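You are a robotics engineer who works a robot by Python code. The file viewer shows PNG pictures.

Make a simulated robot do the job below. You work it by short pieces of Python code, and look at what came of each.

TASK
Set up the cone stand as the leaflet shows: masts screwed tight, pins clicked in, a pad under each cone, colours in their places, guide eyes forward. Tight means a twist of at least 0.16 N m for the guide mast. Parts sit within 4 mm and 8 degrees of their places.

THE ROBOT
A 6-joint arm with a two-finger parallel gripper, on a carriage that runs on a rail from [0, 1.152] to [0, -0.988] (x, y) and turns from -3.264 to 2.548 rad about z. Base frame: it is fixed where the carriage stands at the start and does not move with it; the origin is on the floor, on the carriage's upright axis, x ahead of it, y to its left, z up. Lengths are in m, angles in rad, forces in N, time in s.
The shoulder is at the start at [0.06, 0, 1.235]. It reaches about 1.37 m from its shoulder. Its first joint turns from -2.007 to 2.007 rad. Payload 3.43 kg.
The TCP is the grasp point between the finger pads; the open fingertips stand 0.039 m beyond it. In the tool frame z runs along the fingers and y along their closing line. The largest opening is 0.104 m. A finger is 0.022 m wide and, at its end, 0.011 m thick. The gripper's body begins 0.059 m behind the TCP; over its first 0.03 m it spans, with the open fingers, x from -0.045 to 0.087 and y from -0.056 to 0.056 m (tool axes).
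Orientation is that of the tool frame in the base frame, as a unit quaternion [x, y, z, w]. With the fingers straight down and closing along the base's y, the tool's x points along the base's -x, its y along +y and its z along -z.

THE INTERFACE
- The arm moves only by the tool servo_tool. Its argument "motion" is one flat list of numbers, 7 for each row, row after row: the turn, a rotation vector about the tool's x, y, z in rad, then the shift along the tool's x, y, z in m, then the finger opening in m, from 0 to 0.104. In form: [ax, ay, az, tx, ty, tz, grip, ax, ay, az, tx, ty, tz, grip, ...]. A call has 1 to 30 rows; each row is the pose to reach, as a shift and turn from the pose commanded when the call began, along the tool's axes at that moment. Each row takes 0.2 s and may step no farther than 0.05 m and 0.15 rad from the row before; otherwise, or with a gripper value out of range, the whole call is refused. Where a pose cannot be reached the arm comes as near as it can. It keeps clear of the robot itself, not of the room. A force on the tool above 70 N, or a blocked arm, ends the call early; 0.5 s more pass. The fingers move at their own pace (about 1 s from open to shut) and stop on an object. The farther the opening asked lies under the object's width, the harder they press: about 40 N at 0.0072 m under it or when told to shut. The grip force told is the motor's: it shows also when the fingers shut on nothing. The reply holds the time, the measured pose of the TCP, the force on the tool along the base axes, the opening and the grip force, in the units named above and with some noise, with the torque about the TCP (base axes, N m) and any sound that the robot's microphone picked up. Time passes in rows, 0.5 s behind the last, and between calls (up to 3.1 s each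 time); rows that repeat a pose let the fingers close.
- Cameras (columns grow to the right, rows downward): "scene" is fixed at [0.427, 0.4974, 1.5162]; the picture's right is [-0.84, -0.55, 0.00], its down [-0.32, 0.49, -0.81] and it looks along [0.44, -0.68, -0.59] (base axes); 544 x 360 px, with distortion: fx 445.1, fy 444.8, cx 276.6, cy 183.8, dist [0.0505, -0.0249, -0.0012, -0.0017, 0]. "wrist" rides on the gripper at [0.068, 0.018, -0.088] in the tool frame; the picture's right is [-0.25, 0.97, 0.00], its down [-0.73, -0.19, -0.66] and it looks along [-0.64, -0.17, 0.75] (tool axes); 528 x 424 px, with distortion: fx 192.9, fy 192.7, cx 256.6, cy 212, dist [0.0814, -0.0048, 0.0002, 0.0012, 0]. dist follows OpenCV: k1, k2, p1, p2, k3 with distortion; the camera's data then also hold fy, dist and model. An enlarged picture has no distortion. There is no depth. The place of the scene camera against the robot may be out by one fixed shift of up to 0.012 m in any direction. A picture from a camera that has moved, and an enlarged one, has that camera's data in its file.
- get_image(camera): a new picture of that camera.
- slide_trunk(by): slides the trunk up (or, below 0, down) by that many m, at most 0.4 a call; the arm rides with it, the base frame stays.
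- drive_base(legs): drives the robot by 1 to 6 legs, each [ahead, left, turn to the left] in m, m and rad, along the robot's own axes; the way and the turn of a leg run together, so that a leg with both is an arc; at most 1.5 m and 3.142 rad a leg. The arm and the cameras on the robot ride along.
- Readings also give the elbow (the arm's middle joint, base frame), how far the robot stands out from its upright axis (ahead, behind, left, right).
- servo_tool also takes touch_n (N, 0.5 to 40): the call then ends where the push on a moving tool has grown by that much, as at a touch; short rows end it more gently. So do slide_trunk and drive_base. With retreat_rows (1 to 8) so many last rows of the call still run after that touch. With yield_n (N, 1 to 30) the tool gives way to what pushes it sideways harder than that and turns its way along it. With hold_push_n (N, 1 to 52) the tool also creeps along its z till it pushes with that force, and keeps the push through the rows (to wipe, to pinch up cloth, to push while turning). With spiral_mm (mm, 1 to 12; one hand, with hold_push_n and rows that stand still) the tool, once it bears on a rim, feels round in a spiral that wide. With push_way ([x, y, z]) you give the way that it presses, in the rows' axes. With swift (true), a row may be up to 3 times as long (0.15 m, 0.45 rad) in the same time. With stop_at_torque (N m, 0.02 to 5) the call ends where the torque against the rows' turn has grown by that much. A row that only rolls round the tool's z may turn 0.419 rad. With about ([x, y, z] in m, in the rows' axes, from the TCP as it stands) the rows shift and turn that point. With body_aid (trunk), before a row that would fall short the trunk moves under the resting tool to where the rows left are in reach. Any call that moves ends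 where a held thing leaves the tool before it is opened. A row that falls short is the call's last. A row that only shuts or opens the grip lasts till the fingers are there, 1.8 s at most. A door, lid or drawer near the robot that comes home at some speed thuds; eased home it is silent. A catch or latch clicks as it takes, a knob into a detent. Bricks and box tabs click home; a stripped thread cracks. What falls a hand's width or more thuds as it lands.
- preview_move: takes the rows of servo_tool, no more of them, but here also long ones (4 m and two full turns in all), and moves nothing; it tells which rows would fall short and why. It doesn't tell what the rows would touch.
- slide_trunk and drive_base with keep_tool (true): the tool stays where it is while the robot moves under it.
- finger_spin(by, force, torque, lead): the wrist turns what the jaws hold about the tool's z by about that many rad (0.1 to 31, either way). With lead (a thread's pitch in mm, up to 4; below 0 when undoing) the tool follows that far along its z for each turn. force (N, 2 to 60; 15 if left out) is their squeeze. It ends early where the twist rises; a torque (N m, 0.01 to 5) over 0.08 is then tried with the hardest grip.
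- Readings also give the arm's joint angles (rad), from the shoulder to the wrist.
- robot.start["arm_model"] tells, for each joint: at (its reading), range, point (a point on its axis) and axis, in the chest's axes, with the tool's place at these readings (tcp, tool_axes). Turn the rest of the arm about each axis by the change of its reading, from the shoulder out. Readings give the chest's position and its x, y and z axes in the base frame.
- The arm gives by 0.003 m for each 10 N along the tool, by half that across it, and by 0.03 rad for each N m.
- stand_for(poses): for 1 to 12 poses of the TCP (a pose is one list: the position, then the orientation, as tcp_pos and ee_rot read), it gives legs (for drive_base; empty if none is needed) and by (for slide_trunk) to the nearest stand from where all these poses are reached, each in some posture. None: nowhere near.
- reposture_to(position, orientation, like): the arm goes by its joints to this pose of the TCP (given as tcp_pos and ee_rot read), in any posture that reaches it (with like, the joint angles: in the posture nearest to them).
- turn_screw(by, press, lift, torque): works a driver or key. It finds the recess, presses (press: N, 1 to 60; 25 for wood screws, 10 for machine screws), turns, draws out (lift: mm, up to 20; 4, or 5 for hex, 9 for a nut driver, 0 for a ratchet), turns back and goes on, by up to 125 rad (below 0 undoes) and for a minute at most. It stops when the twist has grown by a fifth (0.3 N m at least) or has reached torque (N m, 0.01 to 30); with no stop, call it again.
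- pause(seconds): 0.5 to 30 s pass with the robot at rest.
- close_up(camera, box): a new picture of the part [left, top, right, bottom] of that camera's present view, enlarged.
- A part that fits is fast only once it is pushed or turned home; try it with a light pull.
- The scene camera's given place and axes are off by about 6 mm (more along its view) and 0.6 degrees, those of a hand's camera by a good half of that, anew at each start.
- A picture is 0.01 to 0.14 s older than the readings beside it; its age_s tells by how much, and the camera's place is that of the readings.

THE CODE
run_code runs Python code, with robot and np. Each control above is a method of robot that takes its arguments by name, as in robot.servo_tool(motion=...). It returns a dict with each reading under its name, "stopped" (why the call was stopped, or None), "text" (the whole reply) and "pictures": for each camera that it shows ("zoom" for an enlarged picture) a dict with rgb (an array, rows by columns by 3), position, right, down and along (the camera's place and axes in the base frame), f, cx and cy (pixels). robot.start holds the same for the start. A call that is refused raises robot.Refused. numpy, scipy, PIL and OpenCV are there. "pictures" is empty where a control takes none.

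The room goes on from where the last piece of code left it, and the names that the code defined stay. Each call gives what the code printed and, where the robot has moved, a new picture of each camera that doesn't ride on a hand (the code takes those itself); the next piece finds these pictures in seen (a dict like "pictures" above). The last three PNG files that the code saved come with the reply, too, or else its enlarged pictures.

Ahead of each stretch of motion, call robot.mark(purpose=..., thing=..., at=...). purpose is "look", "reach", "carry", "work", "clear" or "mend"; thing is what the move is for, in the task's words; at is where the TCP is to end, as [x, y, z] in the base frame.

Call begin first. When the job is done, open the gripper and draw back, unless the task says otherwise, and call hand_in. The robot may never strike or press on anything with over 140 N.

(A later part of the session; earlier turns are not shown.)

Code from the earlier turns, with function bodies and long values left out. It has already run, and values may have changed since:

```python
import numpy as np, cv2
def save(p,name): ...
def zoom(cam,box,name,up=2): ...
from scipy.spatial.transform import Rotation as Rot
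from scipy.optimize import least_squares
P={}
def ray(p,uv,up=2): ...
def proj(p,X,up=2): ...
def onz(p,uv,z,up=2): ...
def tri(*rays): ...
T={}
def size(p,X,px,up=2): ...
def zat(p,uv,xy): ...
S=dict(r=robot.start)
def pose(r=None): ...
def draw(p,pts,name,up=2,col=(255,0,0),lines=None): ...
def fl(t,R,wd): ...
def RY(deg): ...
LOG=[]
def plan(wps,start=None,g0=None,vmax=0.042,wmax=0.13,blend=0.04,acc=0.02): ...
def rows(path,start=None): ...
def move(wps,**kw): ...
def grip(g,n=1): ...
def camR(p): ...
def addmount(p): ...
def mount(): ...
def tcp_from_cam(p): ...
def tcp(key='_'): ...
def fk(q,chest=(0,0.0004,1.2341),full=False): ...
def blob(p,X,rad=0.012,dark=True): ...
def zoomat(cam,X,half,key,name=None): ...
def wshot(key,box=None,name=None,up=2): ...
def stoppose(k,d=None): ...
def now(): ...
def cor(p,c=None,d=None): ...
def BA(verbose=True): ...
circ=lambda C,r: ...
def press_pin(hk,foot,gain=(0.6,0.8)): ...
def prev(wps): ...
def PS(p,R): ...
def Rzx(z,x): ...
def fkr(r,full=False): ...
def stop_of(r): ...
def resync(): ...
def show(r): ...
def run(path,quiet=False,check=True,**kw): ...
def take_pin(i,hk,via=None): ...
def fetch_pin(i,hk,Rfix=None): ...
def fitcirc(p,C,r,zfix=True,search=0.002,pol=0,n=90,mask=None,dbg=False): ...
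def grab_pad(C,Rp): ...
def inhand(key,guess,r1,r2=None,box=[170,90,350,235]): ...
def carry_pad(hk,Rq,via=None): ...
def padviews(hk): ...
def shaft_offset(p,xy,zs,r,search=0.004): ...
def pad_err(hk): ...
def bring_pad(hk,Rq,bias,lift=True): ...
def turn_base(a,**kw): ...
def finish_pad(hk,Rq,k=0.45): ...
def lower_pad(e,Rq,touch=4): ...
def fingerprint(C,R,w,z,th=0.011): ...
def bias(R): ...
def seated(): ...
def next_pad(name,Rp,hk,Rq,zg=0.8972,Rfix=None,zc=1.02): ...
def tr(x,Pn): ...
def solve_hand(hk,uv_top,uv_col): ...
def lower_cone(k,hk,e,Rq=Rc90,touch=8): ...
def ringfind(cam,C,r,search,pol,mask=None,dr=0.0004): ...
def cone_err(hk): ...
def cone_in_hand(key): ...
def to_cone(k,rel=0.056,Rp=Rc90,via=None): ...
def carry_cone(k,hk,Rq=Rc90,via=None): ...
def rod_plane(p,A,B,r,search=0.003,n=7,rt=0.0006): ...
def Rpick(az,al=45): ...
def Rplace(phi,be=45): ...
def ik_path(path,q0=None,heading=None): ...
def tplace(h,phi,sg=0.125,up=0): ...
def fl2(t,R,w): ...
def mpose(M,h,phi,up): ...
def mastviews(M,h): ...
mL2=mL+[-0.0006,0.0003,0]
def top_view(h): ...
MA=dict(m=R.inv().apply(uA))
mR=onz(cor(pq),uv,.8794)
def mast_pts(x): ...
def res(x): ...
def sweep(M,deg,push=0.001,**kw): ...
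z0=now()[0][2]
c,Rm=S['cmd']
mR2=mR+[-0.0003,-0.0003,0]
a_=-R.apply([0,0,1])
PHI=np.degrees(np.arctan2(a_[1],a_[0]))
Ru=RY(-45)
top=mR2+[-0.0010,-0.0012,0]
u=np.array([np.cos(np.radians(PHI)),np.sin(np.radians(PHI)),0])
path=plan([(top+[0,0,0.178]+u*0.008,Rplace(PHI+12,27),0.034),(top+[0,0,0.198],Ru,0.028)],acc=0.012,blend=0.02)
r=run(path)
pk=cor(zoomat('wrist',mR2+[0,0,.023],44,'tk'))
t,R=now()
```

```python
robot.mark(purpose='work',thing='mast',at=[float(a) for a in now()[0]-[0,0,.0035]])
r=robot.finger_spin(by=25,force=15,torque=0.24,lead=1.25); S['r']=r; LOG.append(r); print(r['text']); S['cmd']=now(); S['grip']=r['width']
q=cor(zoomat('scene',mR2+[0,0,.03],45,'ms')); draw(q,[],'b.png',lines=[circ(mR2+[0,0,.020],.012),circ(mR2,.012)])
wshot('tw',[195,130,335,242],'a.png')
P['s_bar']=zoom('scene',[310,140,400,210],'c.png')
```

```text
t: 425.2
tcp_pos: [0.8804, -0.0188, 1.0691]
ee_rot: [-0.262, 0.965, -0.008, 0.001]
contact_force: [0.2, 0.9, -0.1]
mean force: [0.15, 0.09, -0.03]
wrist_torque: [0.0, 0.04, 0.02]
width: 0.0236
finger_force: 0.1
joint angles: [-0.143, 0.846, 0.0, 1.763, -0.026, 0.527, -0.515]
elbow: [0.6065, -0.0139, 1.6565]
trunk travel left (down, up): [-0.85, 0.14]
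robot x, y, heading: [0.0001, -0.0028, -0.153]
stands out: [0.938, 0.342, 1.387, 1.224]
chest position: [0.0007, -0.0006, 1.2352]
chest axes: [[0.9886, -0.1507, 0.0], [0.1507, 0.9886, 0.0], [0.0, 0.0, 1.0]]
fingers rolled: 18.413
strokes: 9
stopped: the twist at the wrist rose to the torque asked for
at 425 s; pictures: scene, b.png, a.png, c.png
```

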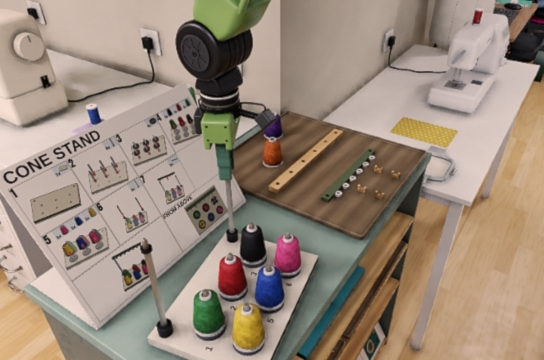

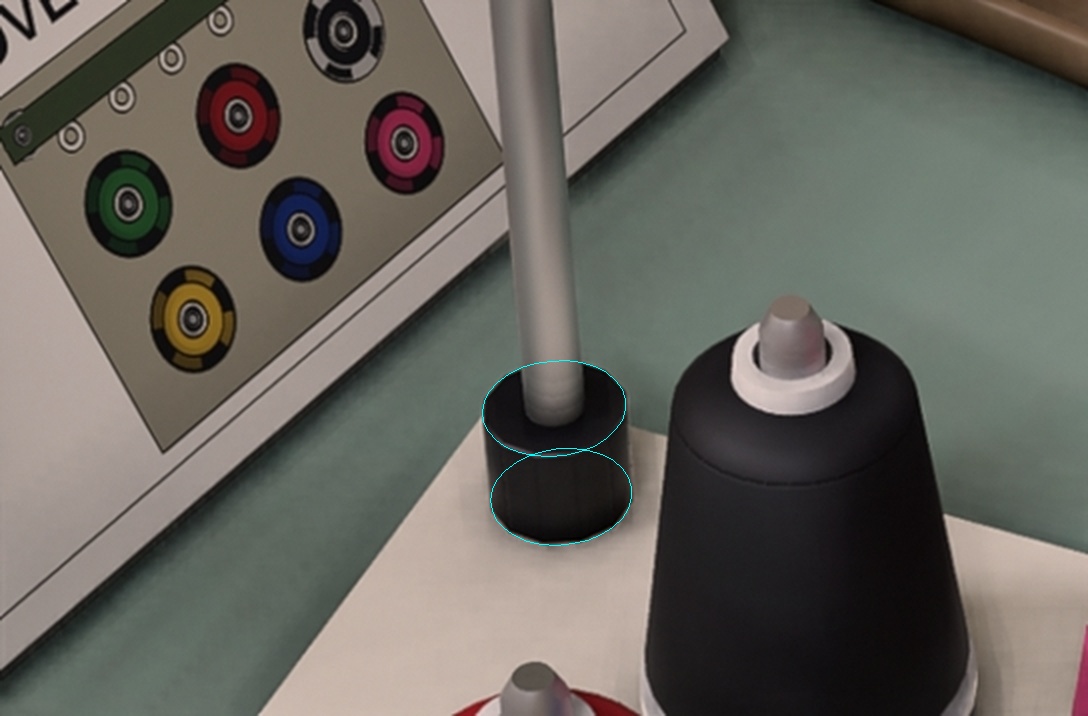

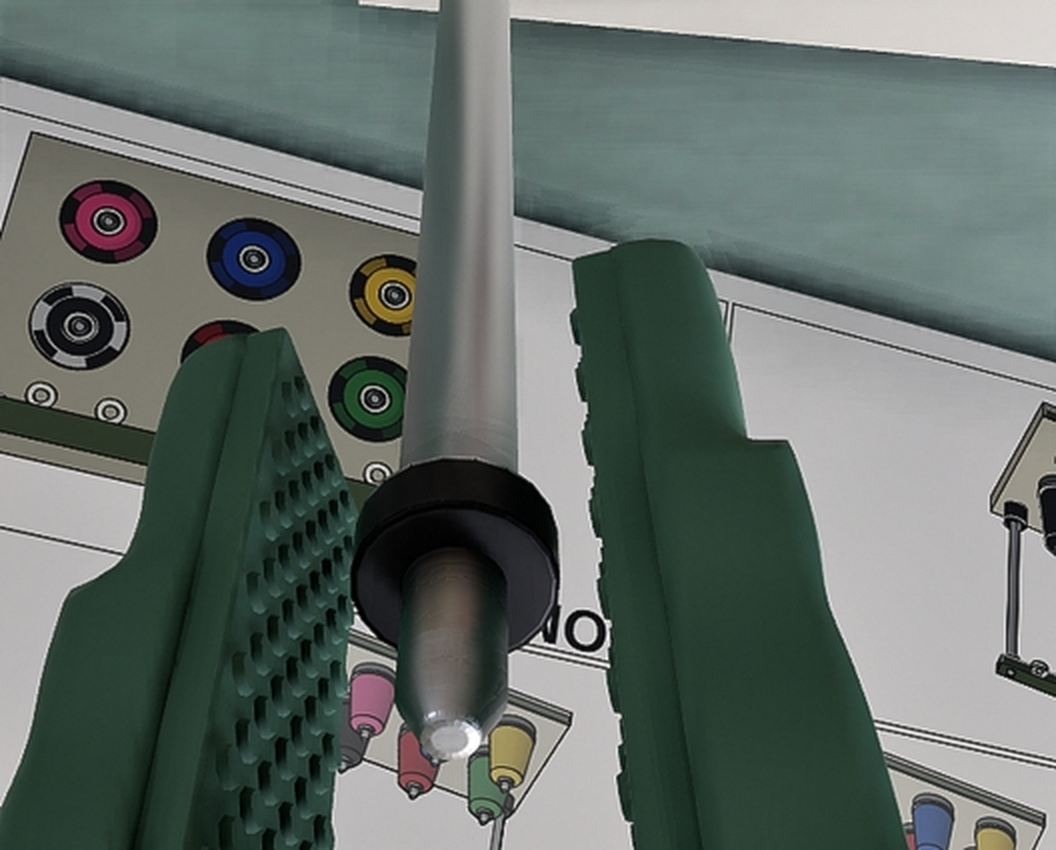

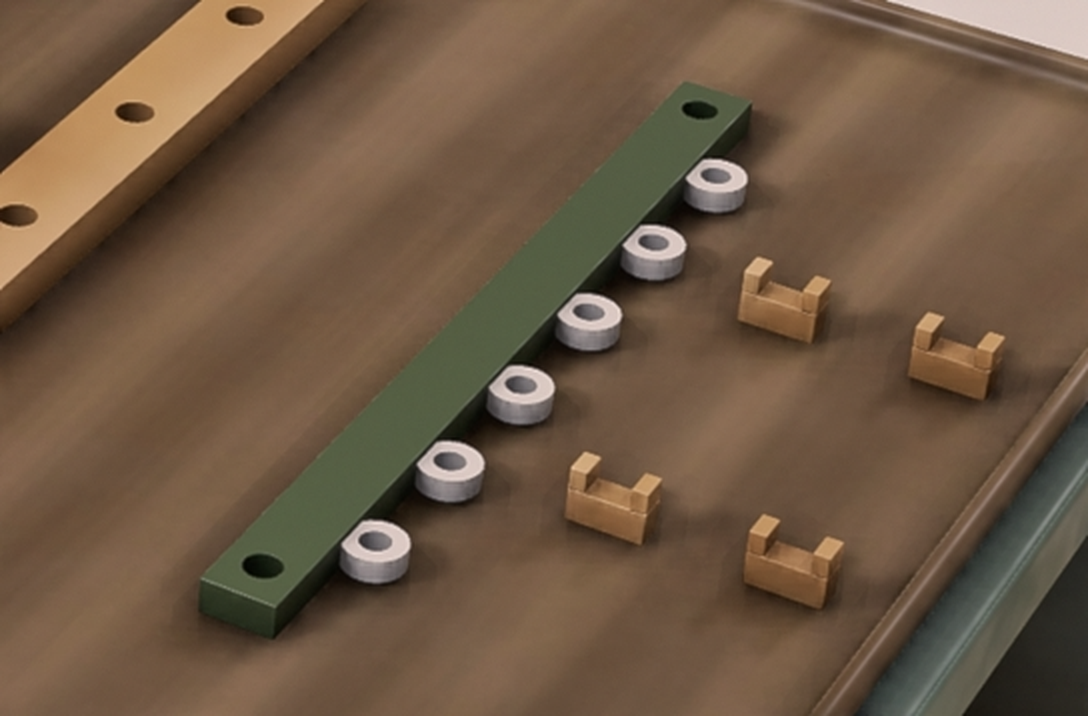

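```python
q=cor('s_bar'); hL=ringfind(q,onz(q,(262,566),.8733),.0045,.001,1); hR=ringfind(q,onz(q,(699,110),.8733),.0045,.001,1)
print(hL,hR,np.linalg.norm(hL-hR),fitcirc(q,hL,.0045,pol=1,search=.001))
ub=(hL-hR)/np.linalg.norm(hL-hR); nb=np.array([-ub[1],ub[0],0]); mid=(hL+hR)/2
for uv in [(376,541),(449,461),(520,385),(588,313),(653,243),(716,176)]:
    X=onz(q,uv,.8715); print((X-mid)@ub,(X-mid)@nb)
for uv in [(200,580),(275,605),(687,82),(752,101)]:
    X=onz(q,uv,.8733); print('corner',(X-mid)@ub,(X-mid)@nb)
pe=cor('mA2'); X=onz(pe,(967,388),.8726); a=fitcirc(pe,X,.0036,pol=1,search=.001); print(a,fitcirc(pe,a[0],.008,pol=-1,search=.001))
yawb=np.degrees(np.arctan2(ub[1],ub[0]))-180; Rb=RY(yawb); print(yawb)
gb=mid-ub*0.019+nb*0.0075; gb[2]=0.8938; tb=gb-[0.0008,0.0008,0]
c,Rc=S['cmd']
robot.mark(purpose='reach',thing='guide bar',at=[float(a) for a in tb])
path=plan([([c[0],c[1],1.15],Rc,.026),([0.84,-0.16,1.12],RY(-15),.035),(tb+[0,0,0.075],Rb,.046),(tb+[0,0,0.018],Rb,.046)],blend=0.035,acc=0.012)
r=run(path)
p=cor(wshot('b0',[170,40,370,290])); 
def barlines(mid,ub,z=None):
    nb=np.array([-ub[1],ub[0],0]); nb/=np.linalg.norm(nb)
    L=[[mid+ub*a+nb*b for a,b in ((.13,.009),(.13,-.009),(-.13,-.009),(-.13,.009),(.13,.009))],circ(mid+ub*.12,.0045),circ(mid-ub*.12,.0045)]
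    return L+[circ(mid+ub*(i-2.5)*.038+nb*.016-[0,0,.002],.0036) for i in range(6)]
draw(p,[],'a.png',lines=barlines(mid,ub)+fingerprint(now()[0],Rb,.046,.868))
```

```text
[ 0.7914 -0.2625  0.8733] [ 0.7879 -0.502   0.8733] 0.23954755323860524 (array([ 0.7914, -0.2624,  0.8733]), np.float64(0.004642920818707313), 0.11413402454095532, 78)
0.09468784993667381 0.016309389594641312
0.05693590580960782 0.0160043505048361
0.01912286363342421 0.016033974511859655
-0.018474876411148998 0.016215606323740094
-0.0565480967783483 0.01616550778296745
-0.09474957911093941 0.016285082170880136
corner 0.13236400285818148 -0.009234650943113725
corner 0.13110737904644537 0.009507273948849423
corner -0.13108725506878285 -0.008633055099252922
corner -0.13163974918562596 0.009802998355109336
(array([ 0.7743, -0.3638,  0.8726]), np.float64(0.003870219936077918), 0.05882966727981781, 90) (array([ 0.7743, -0.3638,  0.8726]), np.float64(0.00799575896663934), 0.07416931486645822, 83)
-90.84549627573497
t 430.1 fk [ 0.7794 -0.4025  0.9124] rot [  0.09   0.06 -91.04] F [-0.6, -0.3, 0.1] T [-0.02, -0.01, 0.0] w 0.0455 0.0 stop: 
   fk-cmd mm [-1.7 -0.6  0.6]
at 430 s; pictures: scene, a.png
```

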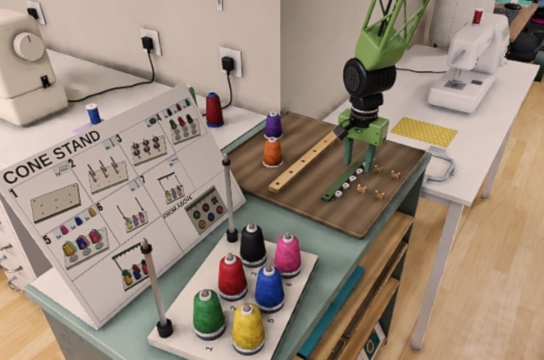

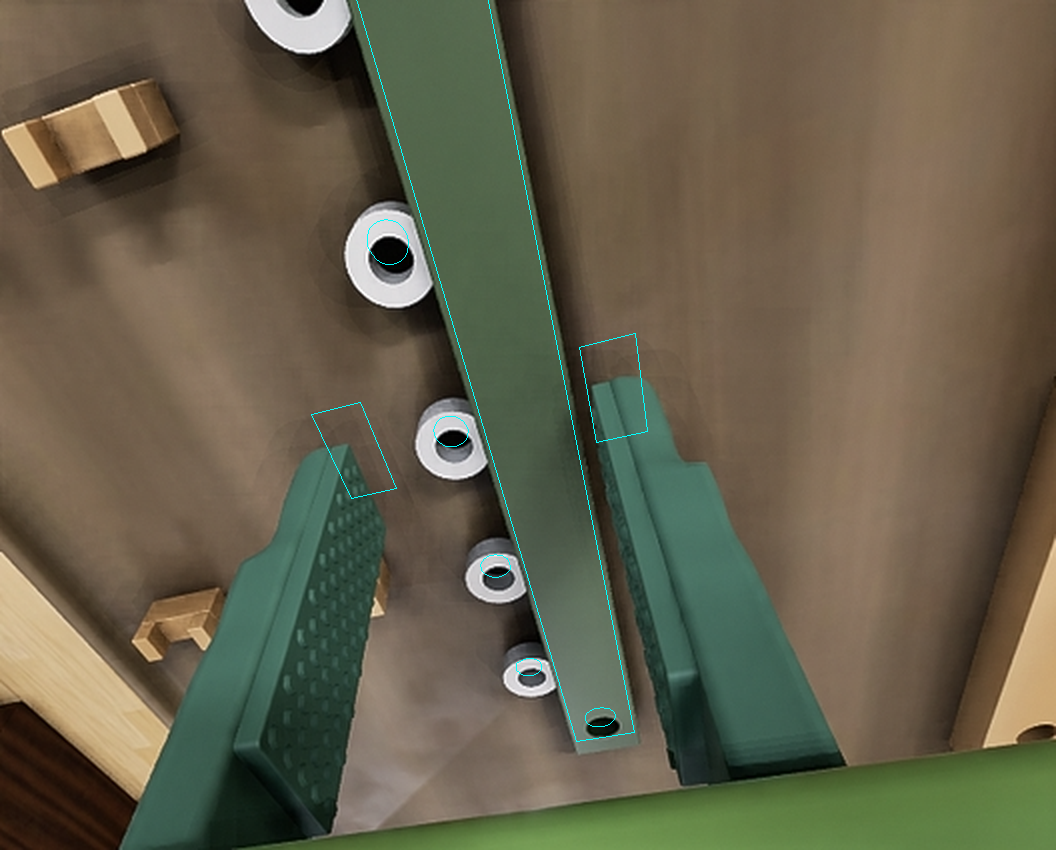

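```python
BP={'hL':[0.12,0,0],'hR':[-0.12,0,0]}; BP.update({'e%d'%(i+1):[(2.5-i)*.038,0.016,-0.002] for i in range(6)})
def fitbar(p,obs,mid0,yaw0,tilt=False):
    def pose_(x): return mid0+x[:3],Rot.from_euler('z',yaw0+x[3])*Rot.from_rotvec([x[4],x[5],0])
    def res(x):
        m,Rr=pose_(x); return np.r_[np.concatenate([proj(p,m+Rr.apply(BP[k]))-uv for k,uv in obs.items()]),x[4]/(.005 if tilt else .0005),x[5]/(.02 if tilt else .001)]
    f=least_squares(res,np.zeros(6),x_scale=1e-3); print('bar fit mm',f.x[:3]*1e3,'deg',np.degrees(f.x[3:]),'rms px',f.fun.std()); return pose_(f.x)
def refine(p,m,Rr,keys):
    out={}
    for k in keys:
        X=m+Rr.apply(BP[k]); a=fitcirc(p,X,.0046 if k[0]=='h' else .0038,pol=1,search=.001); out[k]=proj(p,a[0])
    return out
y0=np.arctan2(ub[1],ub[0])
m,Rr=fitbar(p,dict(e3=(392,258),e4=(454,446),e5=(498,578),e6=(532,678),hR=(602,726)),mid,y0)
m,Rr=fitbar(p,refine(p,m,Rr,['e3','e4','e5','e6','hR']),mid,y0)
want=m+Rr.apply([-0.019,0.0075,0]); want[2]=m[2]+0.0203; d=want-now()[0]; print('to go mm',d*1e3)
c=S['cmd'][0]+d*[.8,.8,1]
r=run([(c+[0,0,.010],Rb,.045),(c,Rb,.044)],touch_n=4); assert not r['stopped'] and np.linalg.norm(r['contact_force'])<3
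r=grip(0.026)
p=cor(wshot('b1',[170,40,370,290],'a.png'))
```

```text
bar fit mm [ 0.0952 -2.1873  1.961 ] deg [-0.0356  0.0007 -0.0068] rms px 0.5290773521509633
bar fit mm [-0.202  -2.4782  1.7151] deg [ 0.12    0.0001 -0.0011] rms px 0.11580566371234989
to go mm [  2.2915  -1.1175 -17.0467]
t 431.2 fk [ 0.7811 -0.4034  0.8956] rot [  0.09   0.06 -91.16] F [-0.8, 0.2, -0.3] T [0.03, -0.01, -0.05] w 0.0436 0.1 stop: 
   fk-cmd mm [-1.8 -0.6  0.9]
t 432.4 fk [ 0.7812 -0.4035  0.8956] rot [  0.09   0.06 -91.16] F [-0.8, 0.3, -0.4] T [-0.03, 0.01, -0.01] w 0.0338 40.0 stop: 
   | mean force: [0.06, 0.19, 0.35]
   fk-cmd mm [-1.7 -0.7  0.8]
at 432 s; pictures: scene, a.png
```

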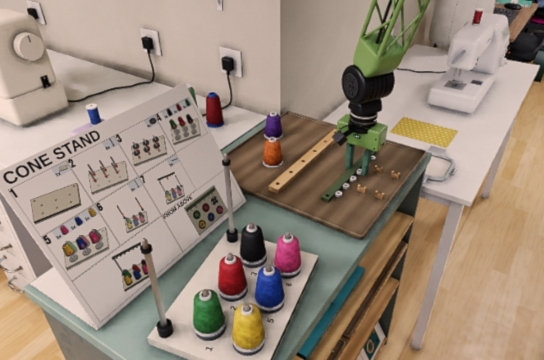

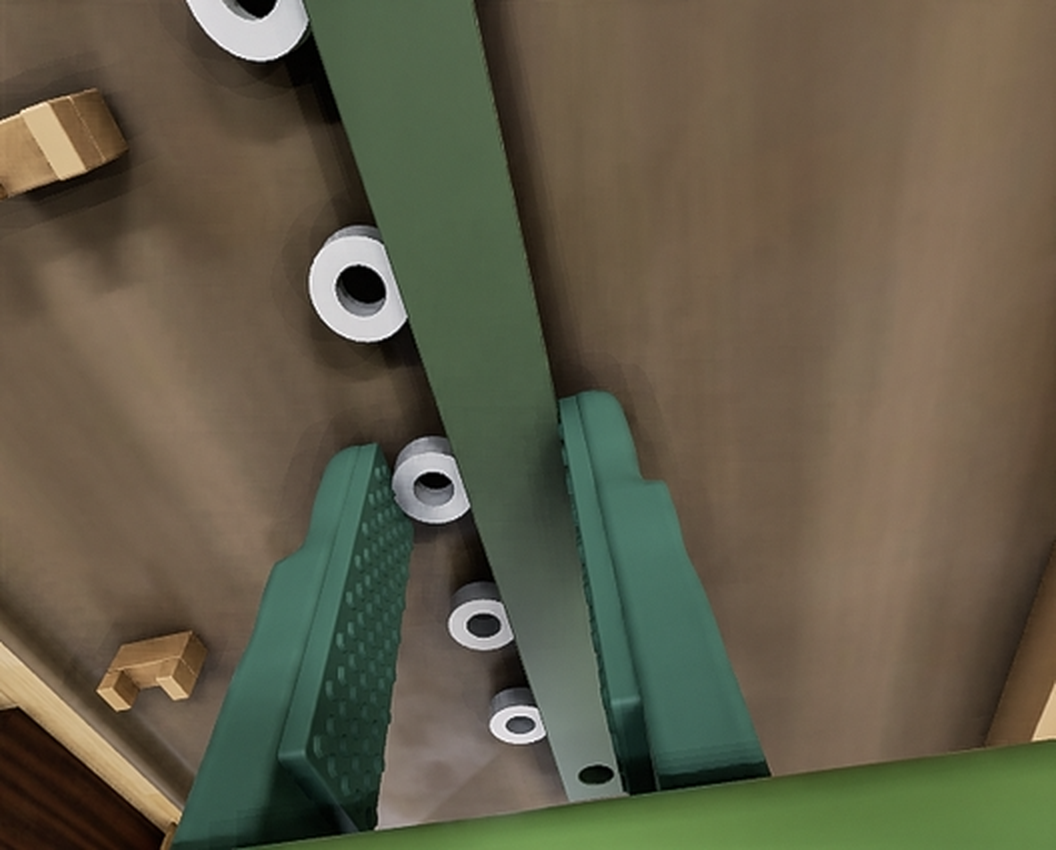

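```python
m,Rr=fitbar(p,dict(e3=(360,289),e4=(433,488),e5=(483,624),e6=(520,724),hR=(596,774)),m,y0)
m,Rr=fitbar(p,refine(p,m,Rr,['e3','e4','e5','e6','hR']),m,y0)
t,R=now(); BAR=dict(m=R.inv().apply(m-t),R=R.inv()*Rr); print(BAR['m'],np.degrees(BAR['R'].as_euler('zyx')))
qL=cor(zoomat('scene',mL2+[0,0,.195],22,'tL')); qR=cor(zoomat('scene',mR2+[0,0,.195],22,'tR'))
draw(qL,[],'a.png',lines=[circ(mL2+[0,0,.1897],.008),circ(mL2+[0,0,.2066],.002)]); draw(qR,[],'b.png',lines=[circ(mR2+[0,0,.1897],.008),circ(mR2+[0,0,.2066],.002)]); print(mL2,mR2,np.linalg.norm(mL2-mR2))
```

```text
bar fit mm [-1.2332  0.1202 -0.6891] deg [-0.3765  0.0002 -0.0024] rms px 0.1815174704635405
bar fit mm [-0.0492 -0.3117 -0.039 ] deg [-0.3849  0.     -0.0017] rms px 0.16441906766916933
[0.0187 0.0066 0.0213] [  -0.0698    0.095  -179.9842]
[0.8371 0.2177 0.8795] [ 0.8821 -0.018   0.8794] 0.24003732313689147
at 432 s; pictures: a.png, b.png
```

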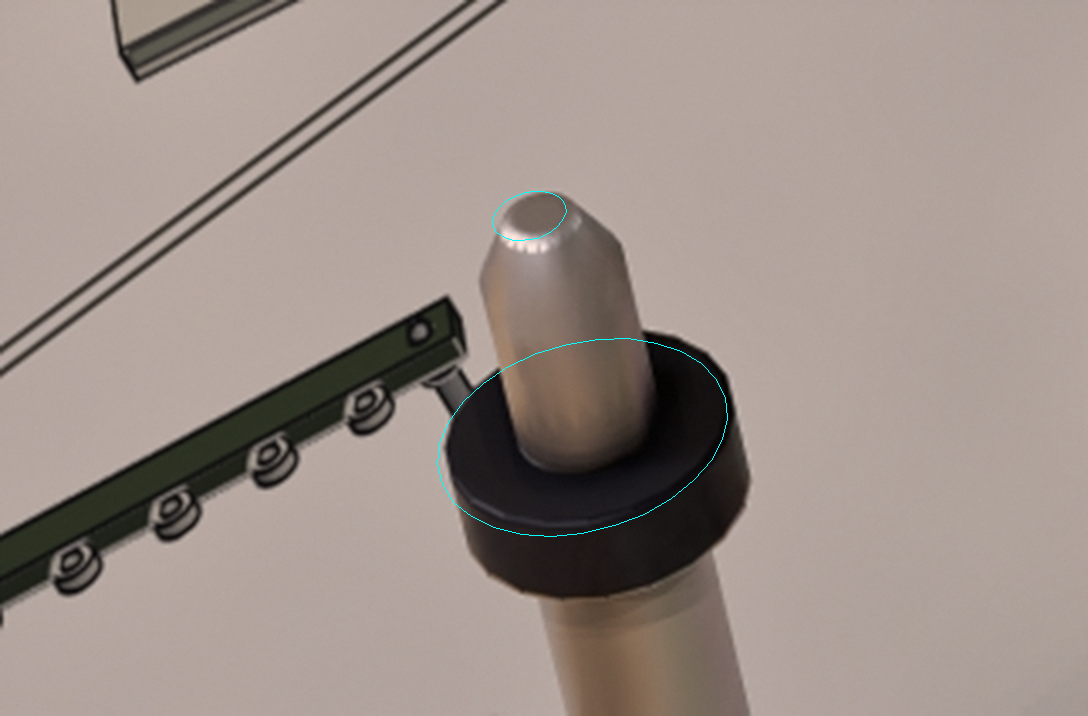

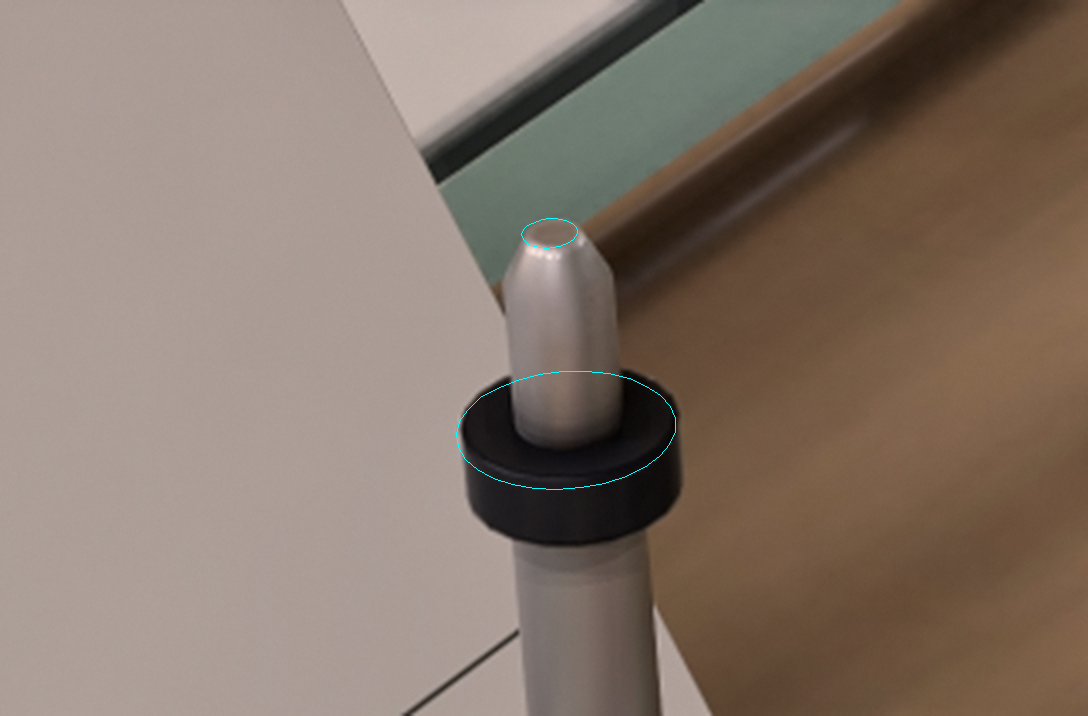

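```python
mL3=mL2+[-0.0002,-0.0003,0]; mR3=mR2+[-0.0001,-0.0002,0]; ZT=1.086; ZS=1.0694
um=(mL3-mR3)*[1,1,0]; ym=np.arctan2(um[1],um[0]); Rbar=Rot.from_euler('z',ym); Rh=Rbar*BAR['R'].inv()
def bar_tcp(zbot): return np.r_[((mL3+mR3)/2)[:2],zbot+0.010]-Rh.apply(BAR['m'])-[0.0006,0.0012,-0.0015]
S['cmd']=now(); c=S['cmd'][0]; GB=0.026
robot.mark(purpose='carry',thing='guide bar',at=[float(a) for a in bar_tcp(ZS)])
path=plan([(c+[0,0,0.06],S['cmd'][1],GB),([0.83,-0.26,1.15],Rh,GB),(bar_tcp(ZT+0.035),Rh,GB),(bar_tcp(ZT+0.007),Rh,GB)],blend=0.04,acc=0.01,vmax=0.04)
for p_,R_,g in path[::2]: print(np.round(p_+R_.apply(BAR['m']+BAR['R'].apply([.132,0,-.01])),3))
r=run(path)
def bar_views():
    t,R=now(); m=t+R.apply(BAR['m']); Rr=R*BAR['R']; L=barlines(m,Rr.apply([1,0,0]))+[circ(np.r_[h[:2],ZT],.002) for h in (mL3,mR3)]+[circ(np.r_[h[:2],ZS],.008) for h in (mL3,mR3)]
    p=cor(wshot('bw',[190,130,360,290])); qL=cor(zoomat('scene',mL3+[0.004,-0.02,.205],45,'bL')); qR=cor(zoomat('scene',mR3+[0,0.01,.205],45,'bR'))
    draw(p,[],'a.png',lines=L); draw(qL,[],'b.png',lines=L); draw(qR,[],'c.png',lines=L); return p,qL,qR,m,Rr
p,qL,qR,m,Rr=bar_views()
```

```text
[ 0.791 -0.253  0.875]
[ 0.792 -0.246  0.929]
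[ 0.797 -0.204  0.991]
[ 0.802 -0.159  1.052]
[ 0.807 -0.113  1.107]
[ 0.813 -0.042  1.119]
[0.819 0.035 1.12 ]
[0.825 0.112 1.121]
[0.831 0.189 1.122]
[0.834 0.228 1.106]
t 436.9 fk [0.8559 0.0804 1.1217] rot [ -0.19  -0.15 -78.75] F [0.9, -0.9, -0.7] T [0.04, 0.03, 0.0] w 0.0338 39.1 stop: 
   fk-cmd mm [ 0.   1.7 -4.1]
at 437 s; pictures: scene, a.png, b.png, c.png
```

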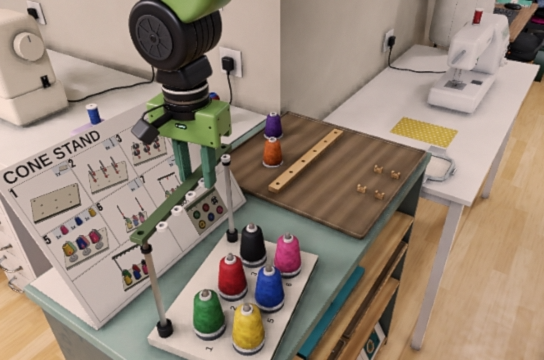

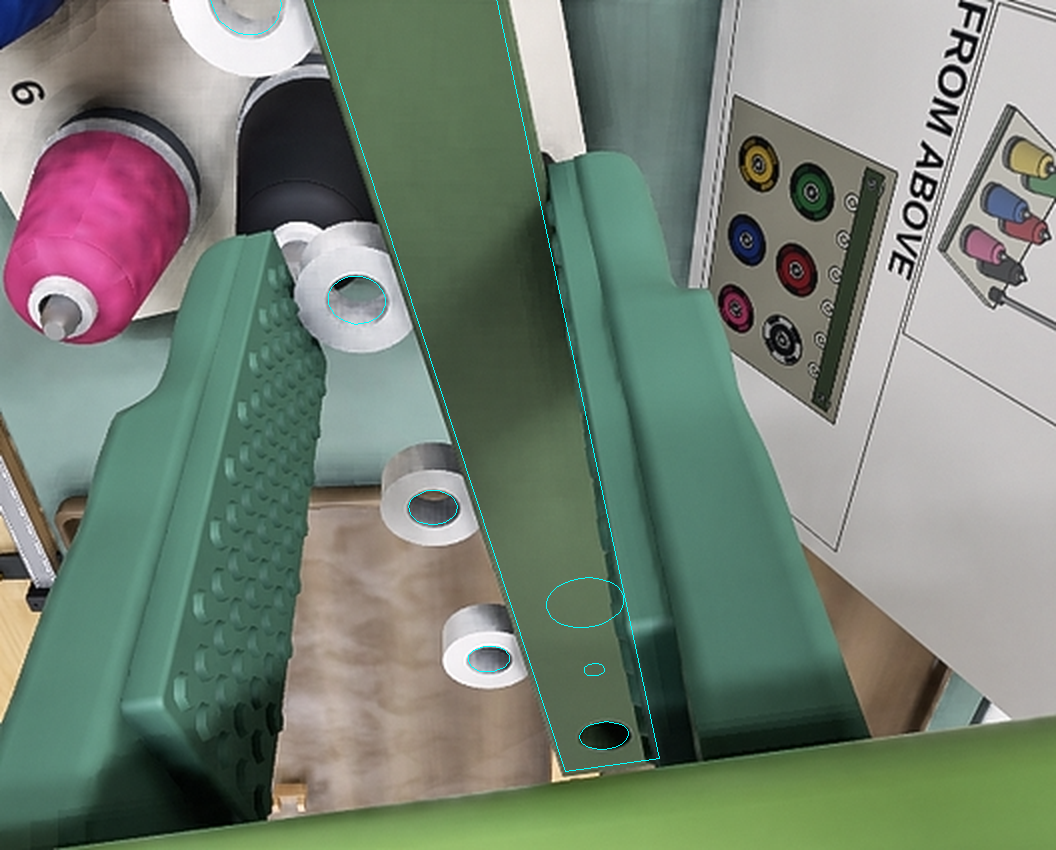

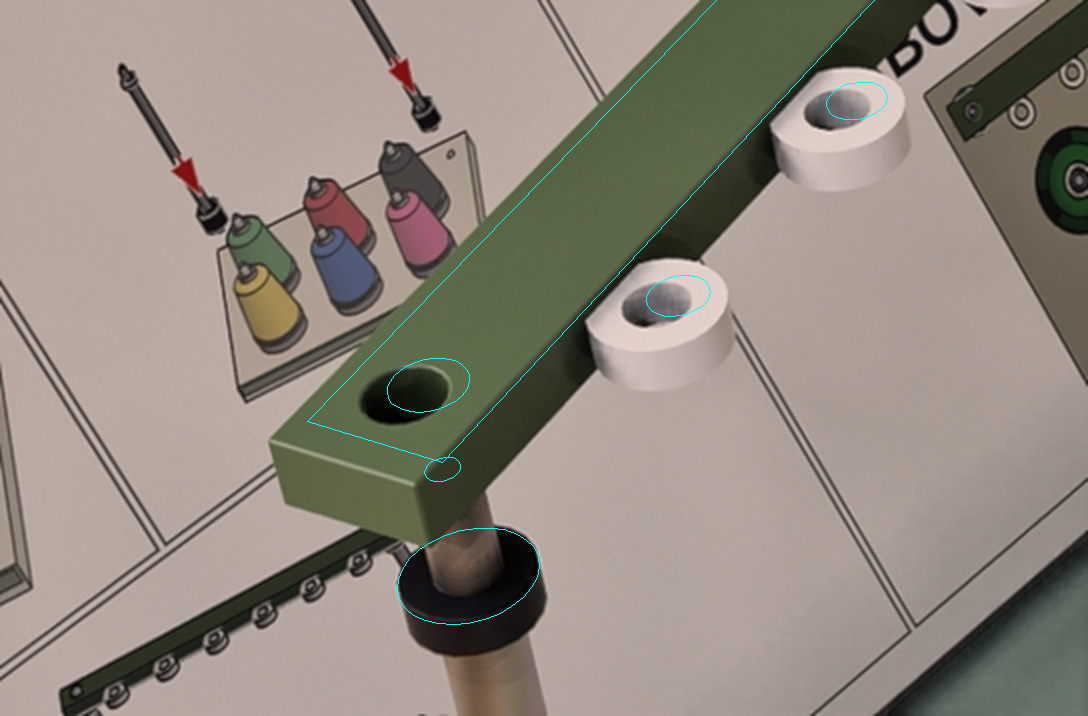

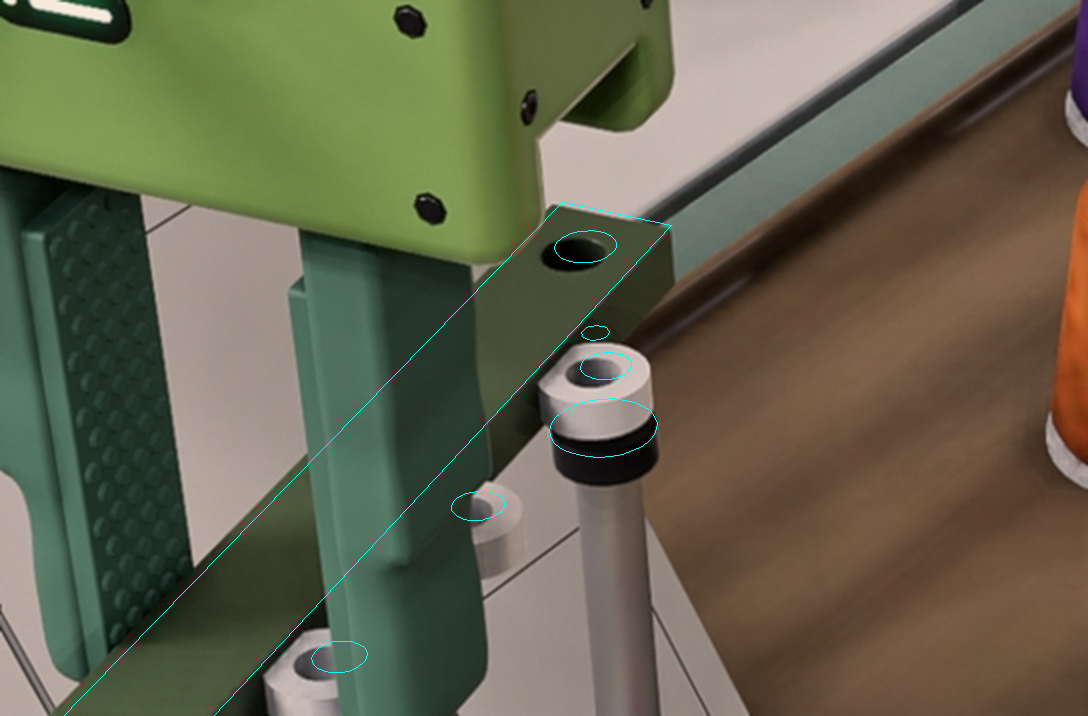

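```python
pw=cor(wshot('bw2',[120,0,320,200])); qs=cor(zoomat('scene',np.array([0.76,0.08,0.96]),70,'bs'))
tops={k:zat(qs,proj(qs,T[k]+[-0.0006,0.0003,0.0906]),T[k][:2]+[-0.0006,0.0003]) for k in ('h1','h2','h3','h4','h5','h6')}
draw(pw,list(tops.values()),'a.png'); draw(qs,list(tops.values()),'b.png')
```

```text
at 437 s; pictures: a.png, b.png
```

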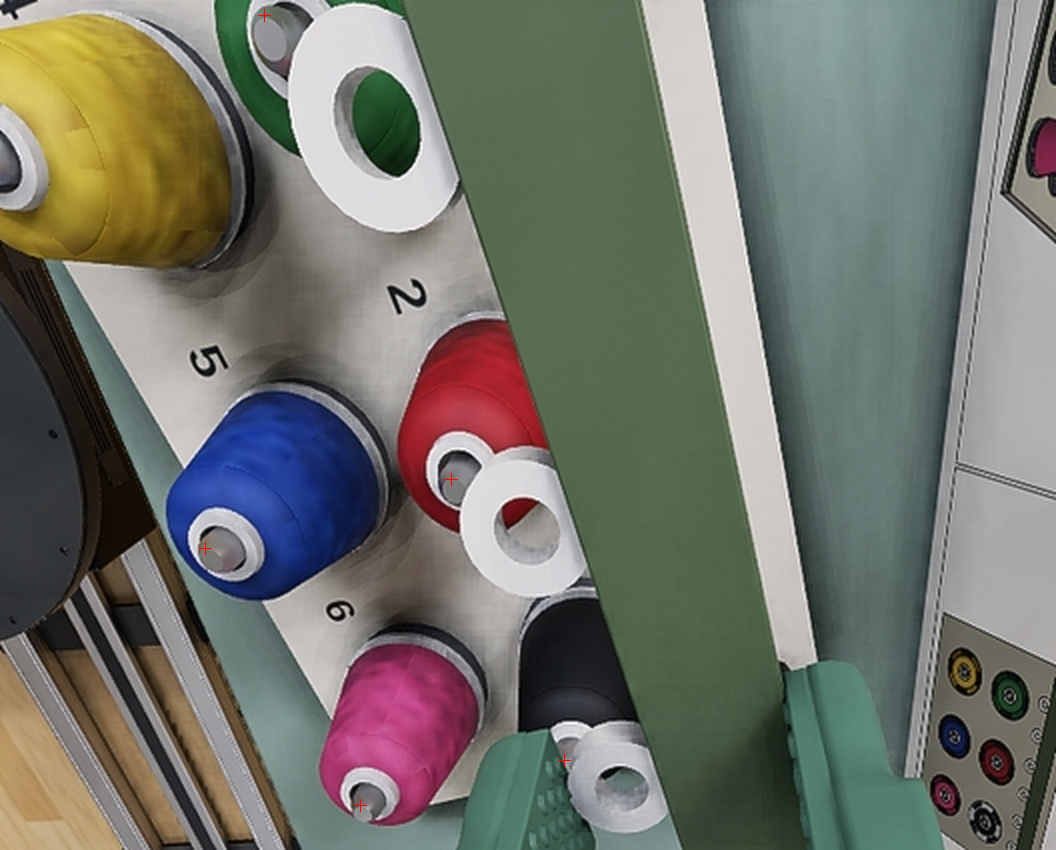

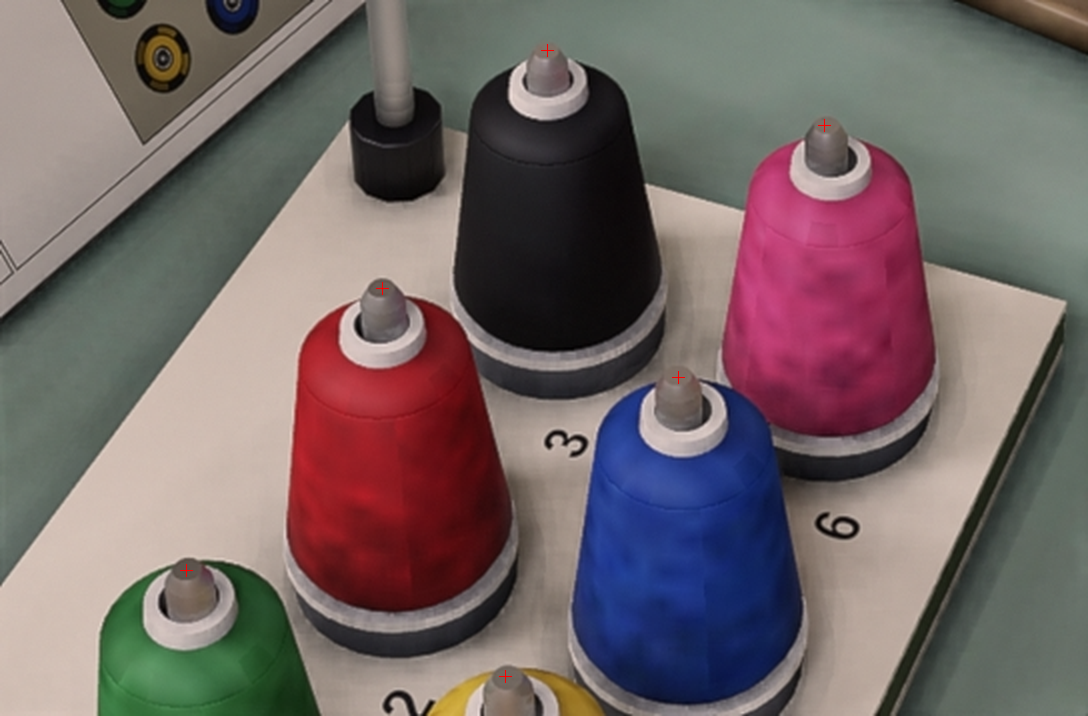

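```python
for k,uv in dict(h1=(187,570),h2=(382,288),h5=(678,376),h6=(826,125)).items(): tops[k]=onz(qs,uv,0.970)
def solve_bar(sobs,wobs):
    st=stop_of(S['r'])
    def bp(x):
        t,R=stoppose(st,x[:6]); return t+R.apply(BAR['m']+x[6:9]),R*BAR['R']*Rot.from_rotvec([0,x[9],x[10]])
    def res(x):
        m,Rr=bp(x); out=[]
        for key,k,uv in sobs: out+=list((proj(cor(key),m+Rr.apply(BP[k]))-uv)/1.5)
        for key,k,uv in wobs: out+=list((proj(cor(key,d=x[:6]),tops[k])-uv)/2.5)
        return np.r_[out,x[:3]/.004,x[3:6]/.004,x[6:9]/.0004,x[9]/.003,x[10]/.003]
    f=least_squares(res,np.zeros(11),x_scale=1e-3); m,Rr=bp(f.x); print(np.degrees(f.x[:3]),f.x[3:6]*1e3,np.round(f.fun,1))
    a=m+Rr.apply([.12,0,-.01]); b=m+Rr.apply([-.12,0,-.01]); eL=np.r_[mL3[:2],ZT]-a; eR=np.r_[mR3[:2],ZT]-b
    print('tip - hole mm L',eL*1e3,'R',eR*1e3); return eL,eR,m,Rr
eL,eR,m,Rr=solve_bar([('bL','hL',(405,395)),('bL','e1',(656,304)),('bL','e2',(837,107)),('bR','hR',(572,253)),('bR','e6',(594,372))],[('bw2','h1',(271,38)),('bw2','h2',(453,490)),('bw2','h5',(210,557)),('bw2','h6',(362,813))])
```

```text
[ 0.0137  0.0483 -0.0062] [0.4734 2.685  0.4857] [-0.1 -0.8  0.4  0.1  0.1  1.   0.6 -0.3 -1.  -0.1 -0.4 -0.4  0.3  0.1  0.4  0.8  0.2 -0.1  0.1  0.2 -0.   0.1  0.7  0.1  0.2 -0.1  0.1 -0.1 -0.6]
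tip - hole mm L [ 0.8234 -2.992  -4.1937] R [-0.2145 -3.1524 -5.3208]
at 437 s; pictures: none, as the robot has not moved
```

```python
c,Rc=S['cmd']; Rn=Rot.from_rotvec([0.0042,0.0008,-0.004])*Rc; c=c+[0.0003,-0.0031,0]; z0=now()[0][2]
robot.mark(purpose='carry',thing='guide bar',at=[float(c[0]),float(c[1]),float(z0-0.0214)])
r=run([(c,Rn,GB),(c-[0,0,.001],Rn,GB)]+[(c-[0,0,z],Rn,GB) for z in np.arange(0.003,0.029,0.003)],touch_n=5)
print('went down mm',(z0-now()[0][2])*1e3)
p,qL,qR,m,Rr=bar_views()
```

```text
t 439.6 fk [0.8555 0.0778 1.1021] rot [  0.05   0.19 -79.1 ] F [-0.1, -0.2, 0.9] T [0.15, 0.03, -0.03] w 0.0338 39.1 stop: stopped in row 11: the force on the tool changed by as much as was ask
   fk-cmd mm [-0.  -0.   0.3]
went down mm 19.62460180003078
at 440 s; pictures: scene, a.png, b.png, c.png
```

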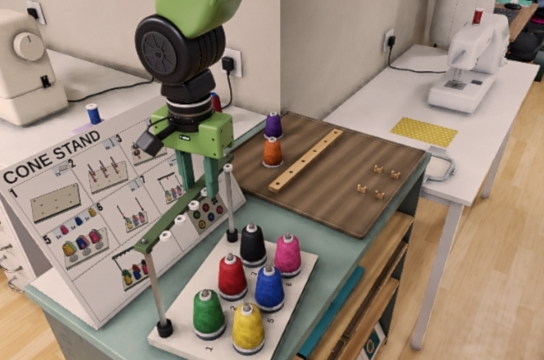

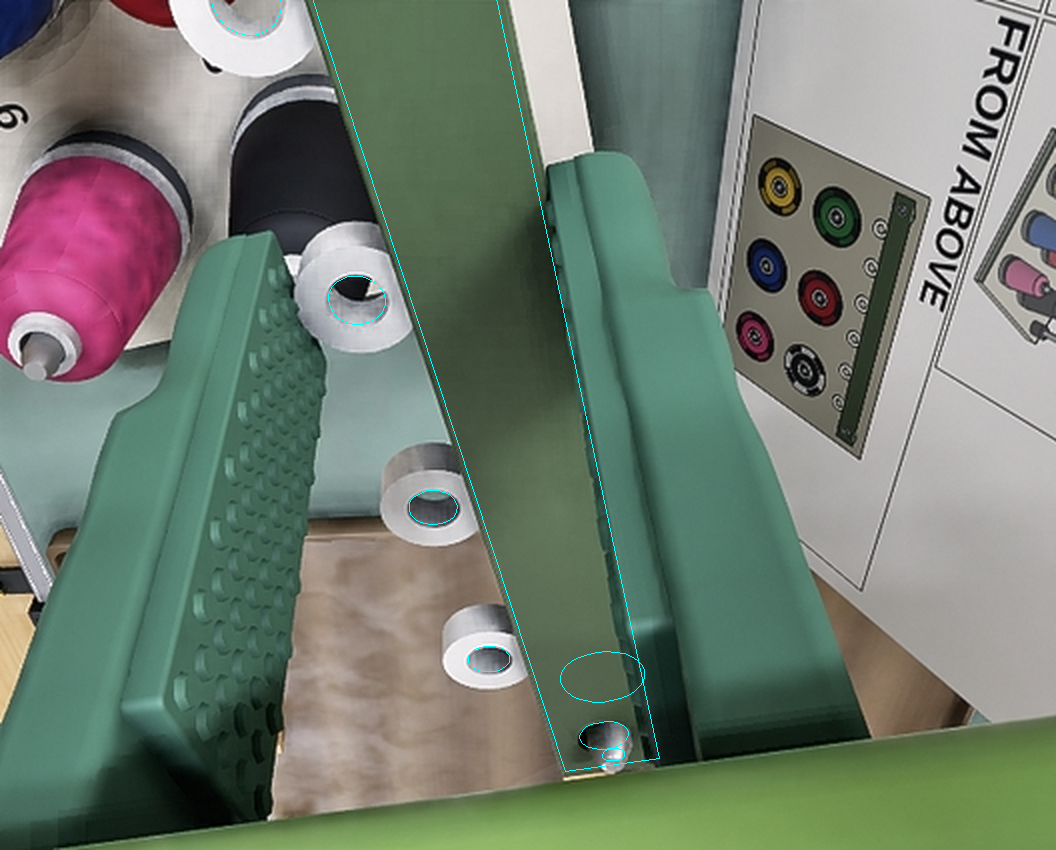

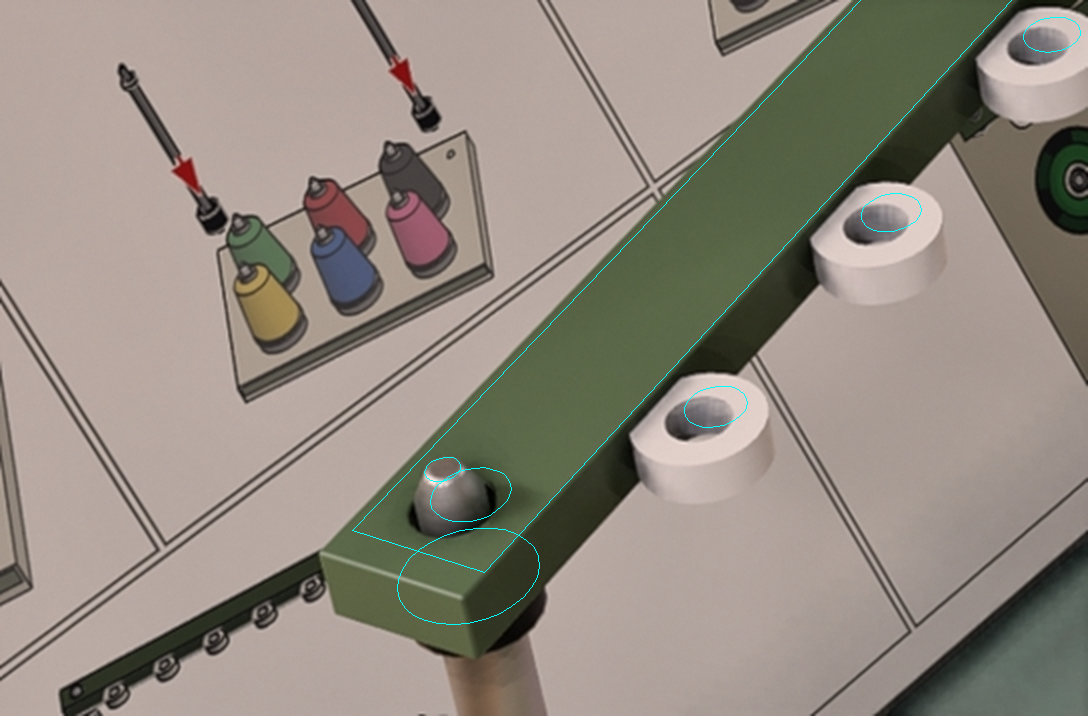

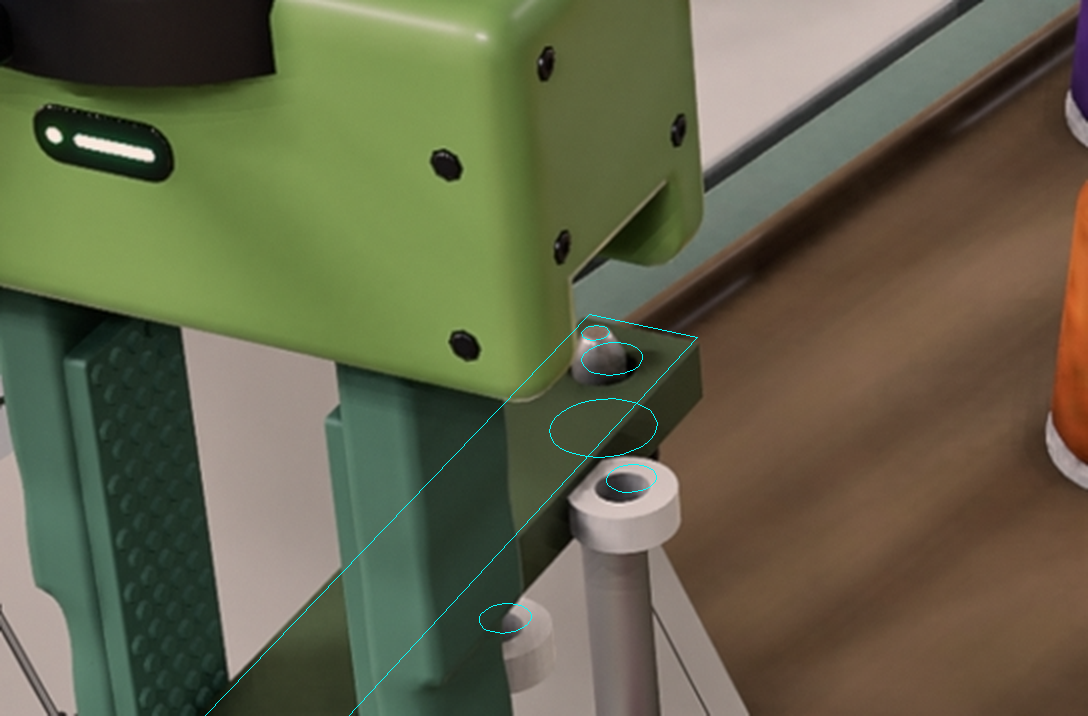

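```python
print(S['cmd'][0], S['cmd'][1].as_quat())
print(now())
print(S['r']['text'])
bar_views()
```

```text
[0.8555 0.0778 1.1018] [ 0.6384  0.7697  0.002  -0.0022]
(array([0.8555, 0.0778, 1.1021]), Rotation.from_matrix(array([[-0.1891,  0.9819, -0.0018],
                            [ 0.9819,  0.1891,  0.0025],
                            [ 0.0028, -0.0013, -1.    ]])))
t: 439.6
tcp_pos: [0.8535, 0.0774, 1.1015]
ee_rot: [0.637, 0.771, 0.0, -0.001]
contact_force: [-0.1, -0.2, 0.9]
wrist_torque: [0.15, 0.03, -0.03]
width: 0.0338
finger_force: 39.1
joint angles: [-0.26, 0.792, 0.0, 1.808, 0.005, 0.543, 1.485]
elbow: [0.5811, 0.0488, 1.6876]
joints allow a turn about the tool's z of: [1.396, -4.363]
trunk travel left (down, up): [-0.85, 0.14]
robot x, y, heading: [0.0001, -0.0028, -0.153]
stands out: [0.902, 0.342, 1.387, 1.224]
chest position: [0.0007, -0.0006, 1.2352]
chest axes: [[0.9886, -0.1506, -0.0001], [0.1506, 0.9886, 0.0001], [0.0, -0.0001, 1.0]]
stopped in row 11: the force on the tool changed by as much as was asked; the commanded pose now lies on the row's line, as far along as the tool got
at 440 s; pictures: a.png, b.png, c.png
```

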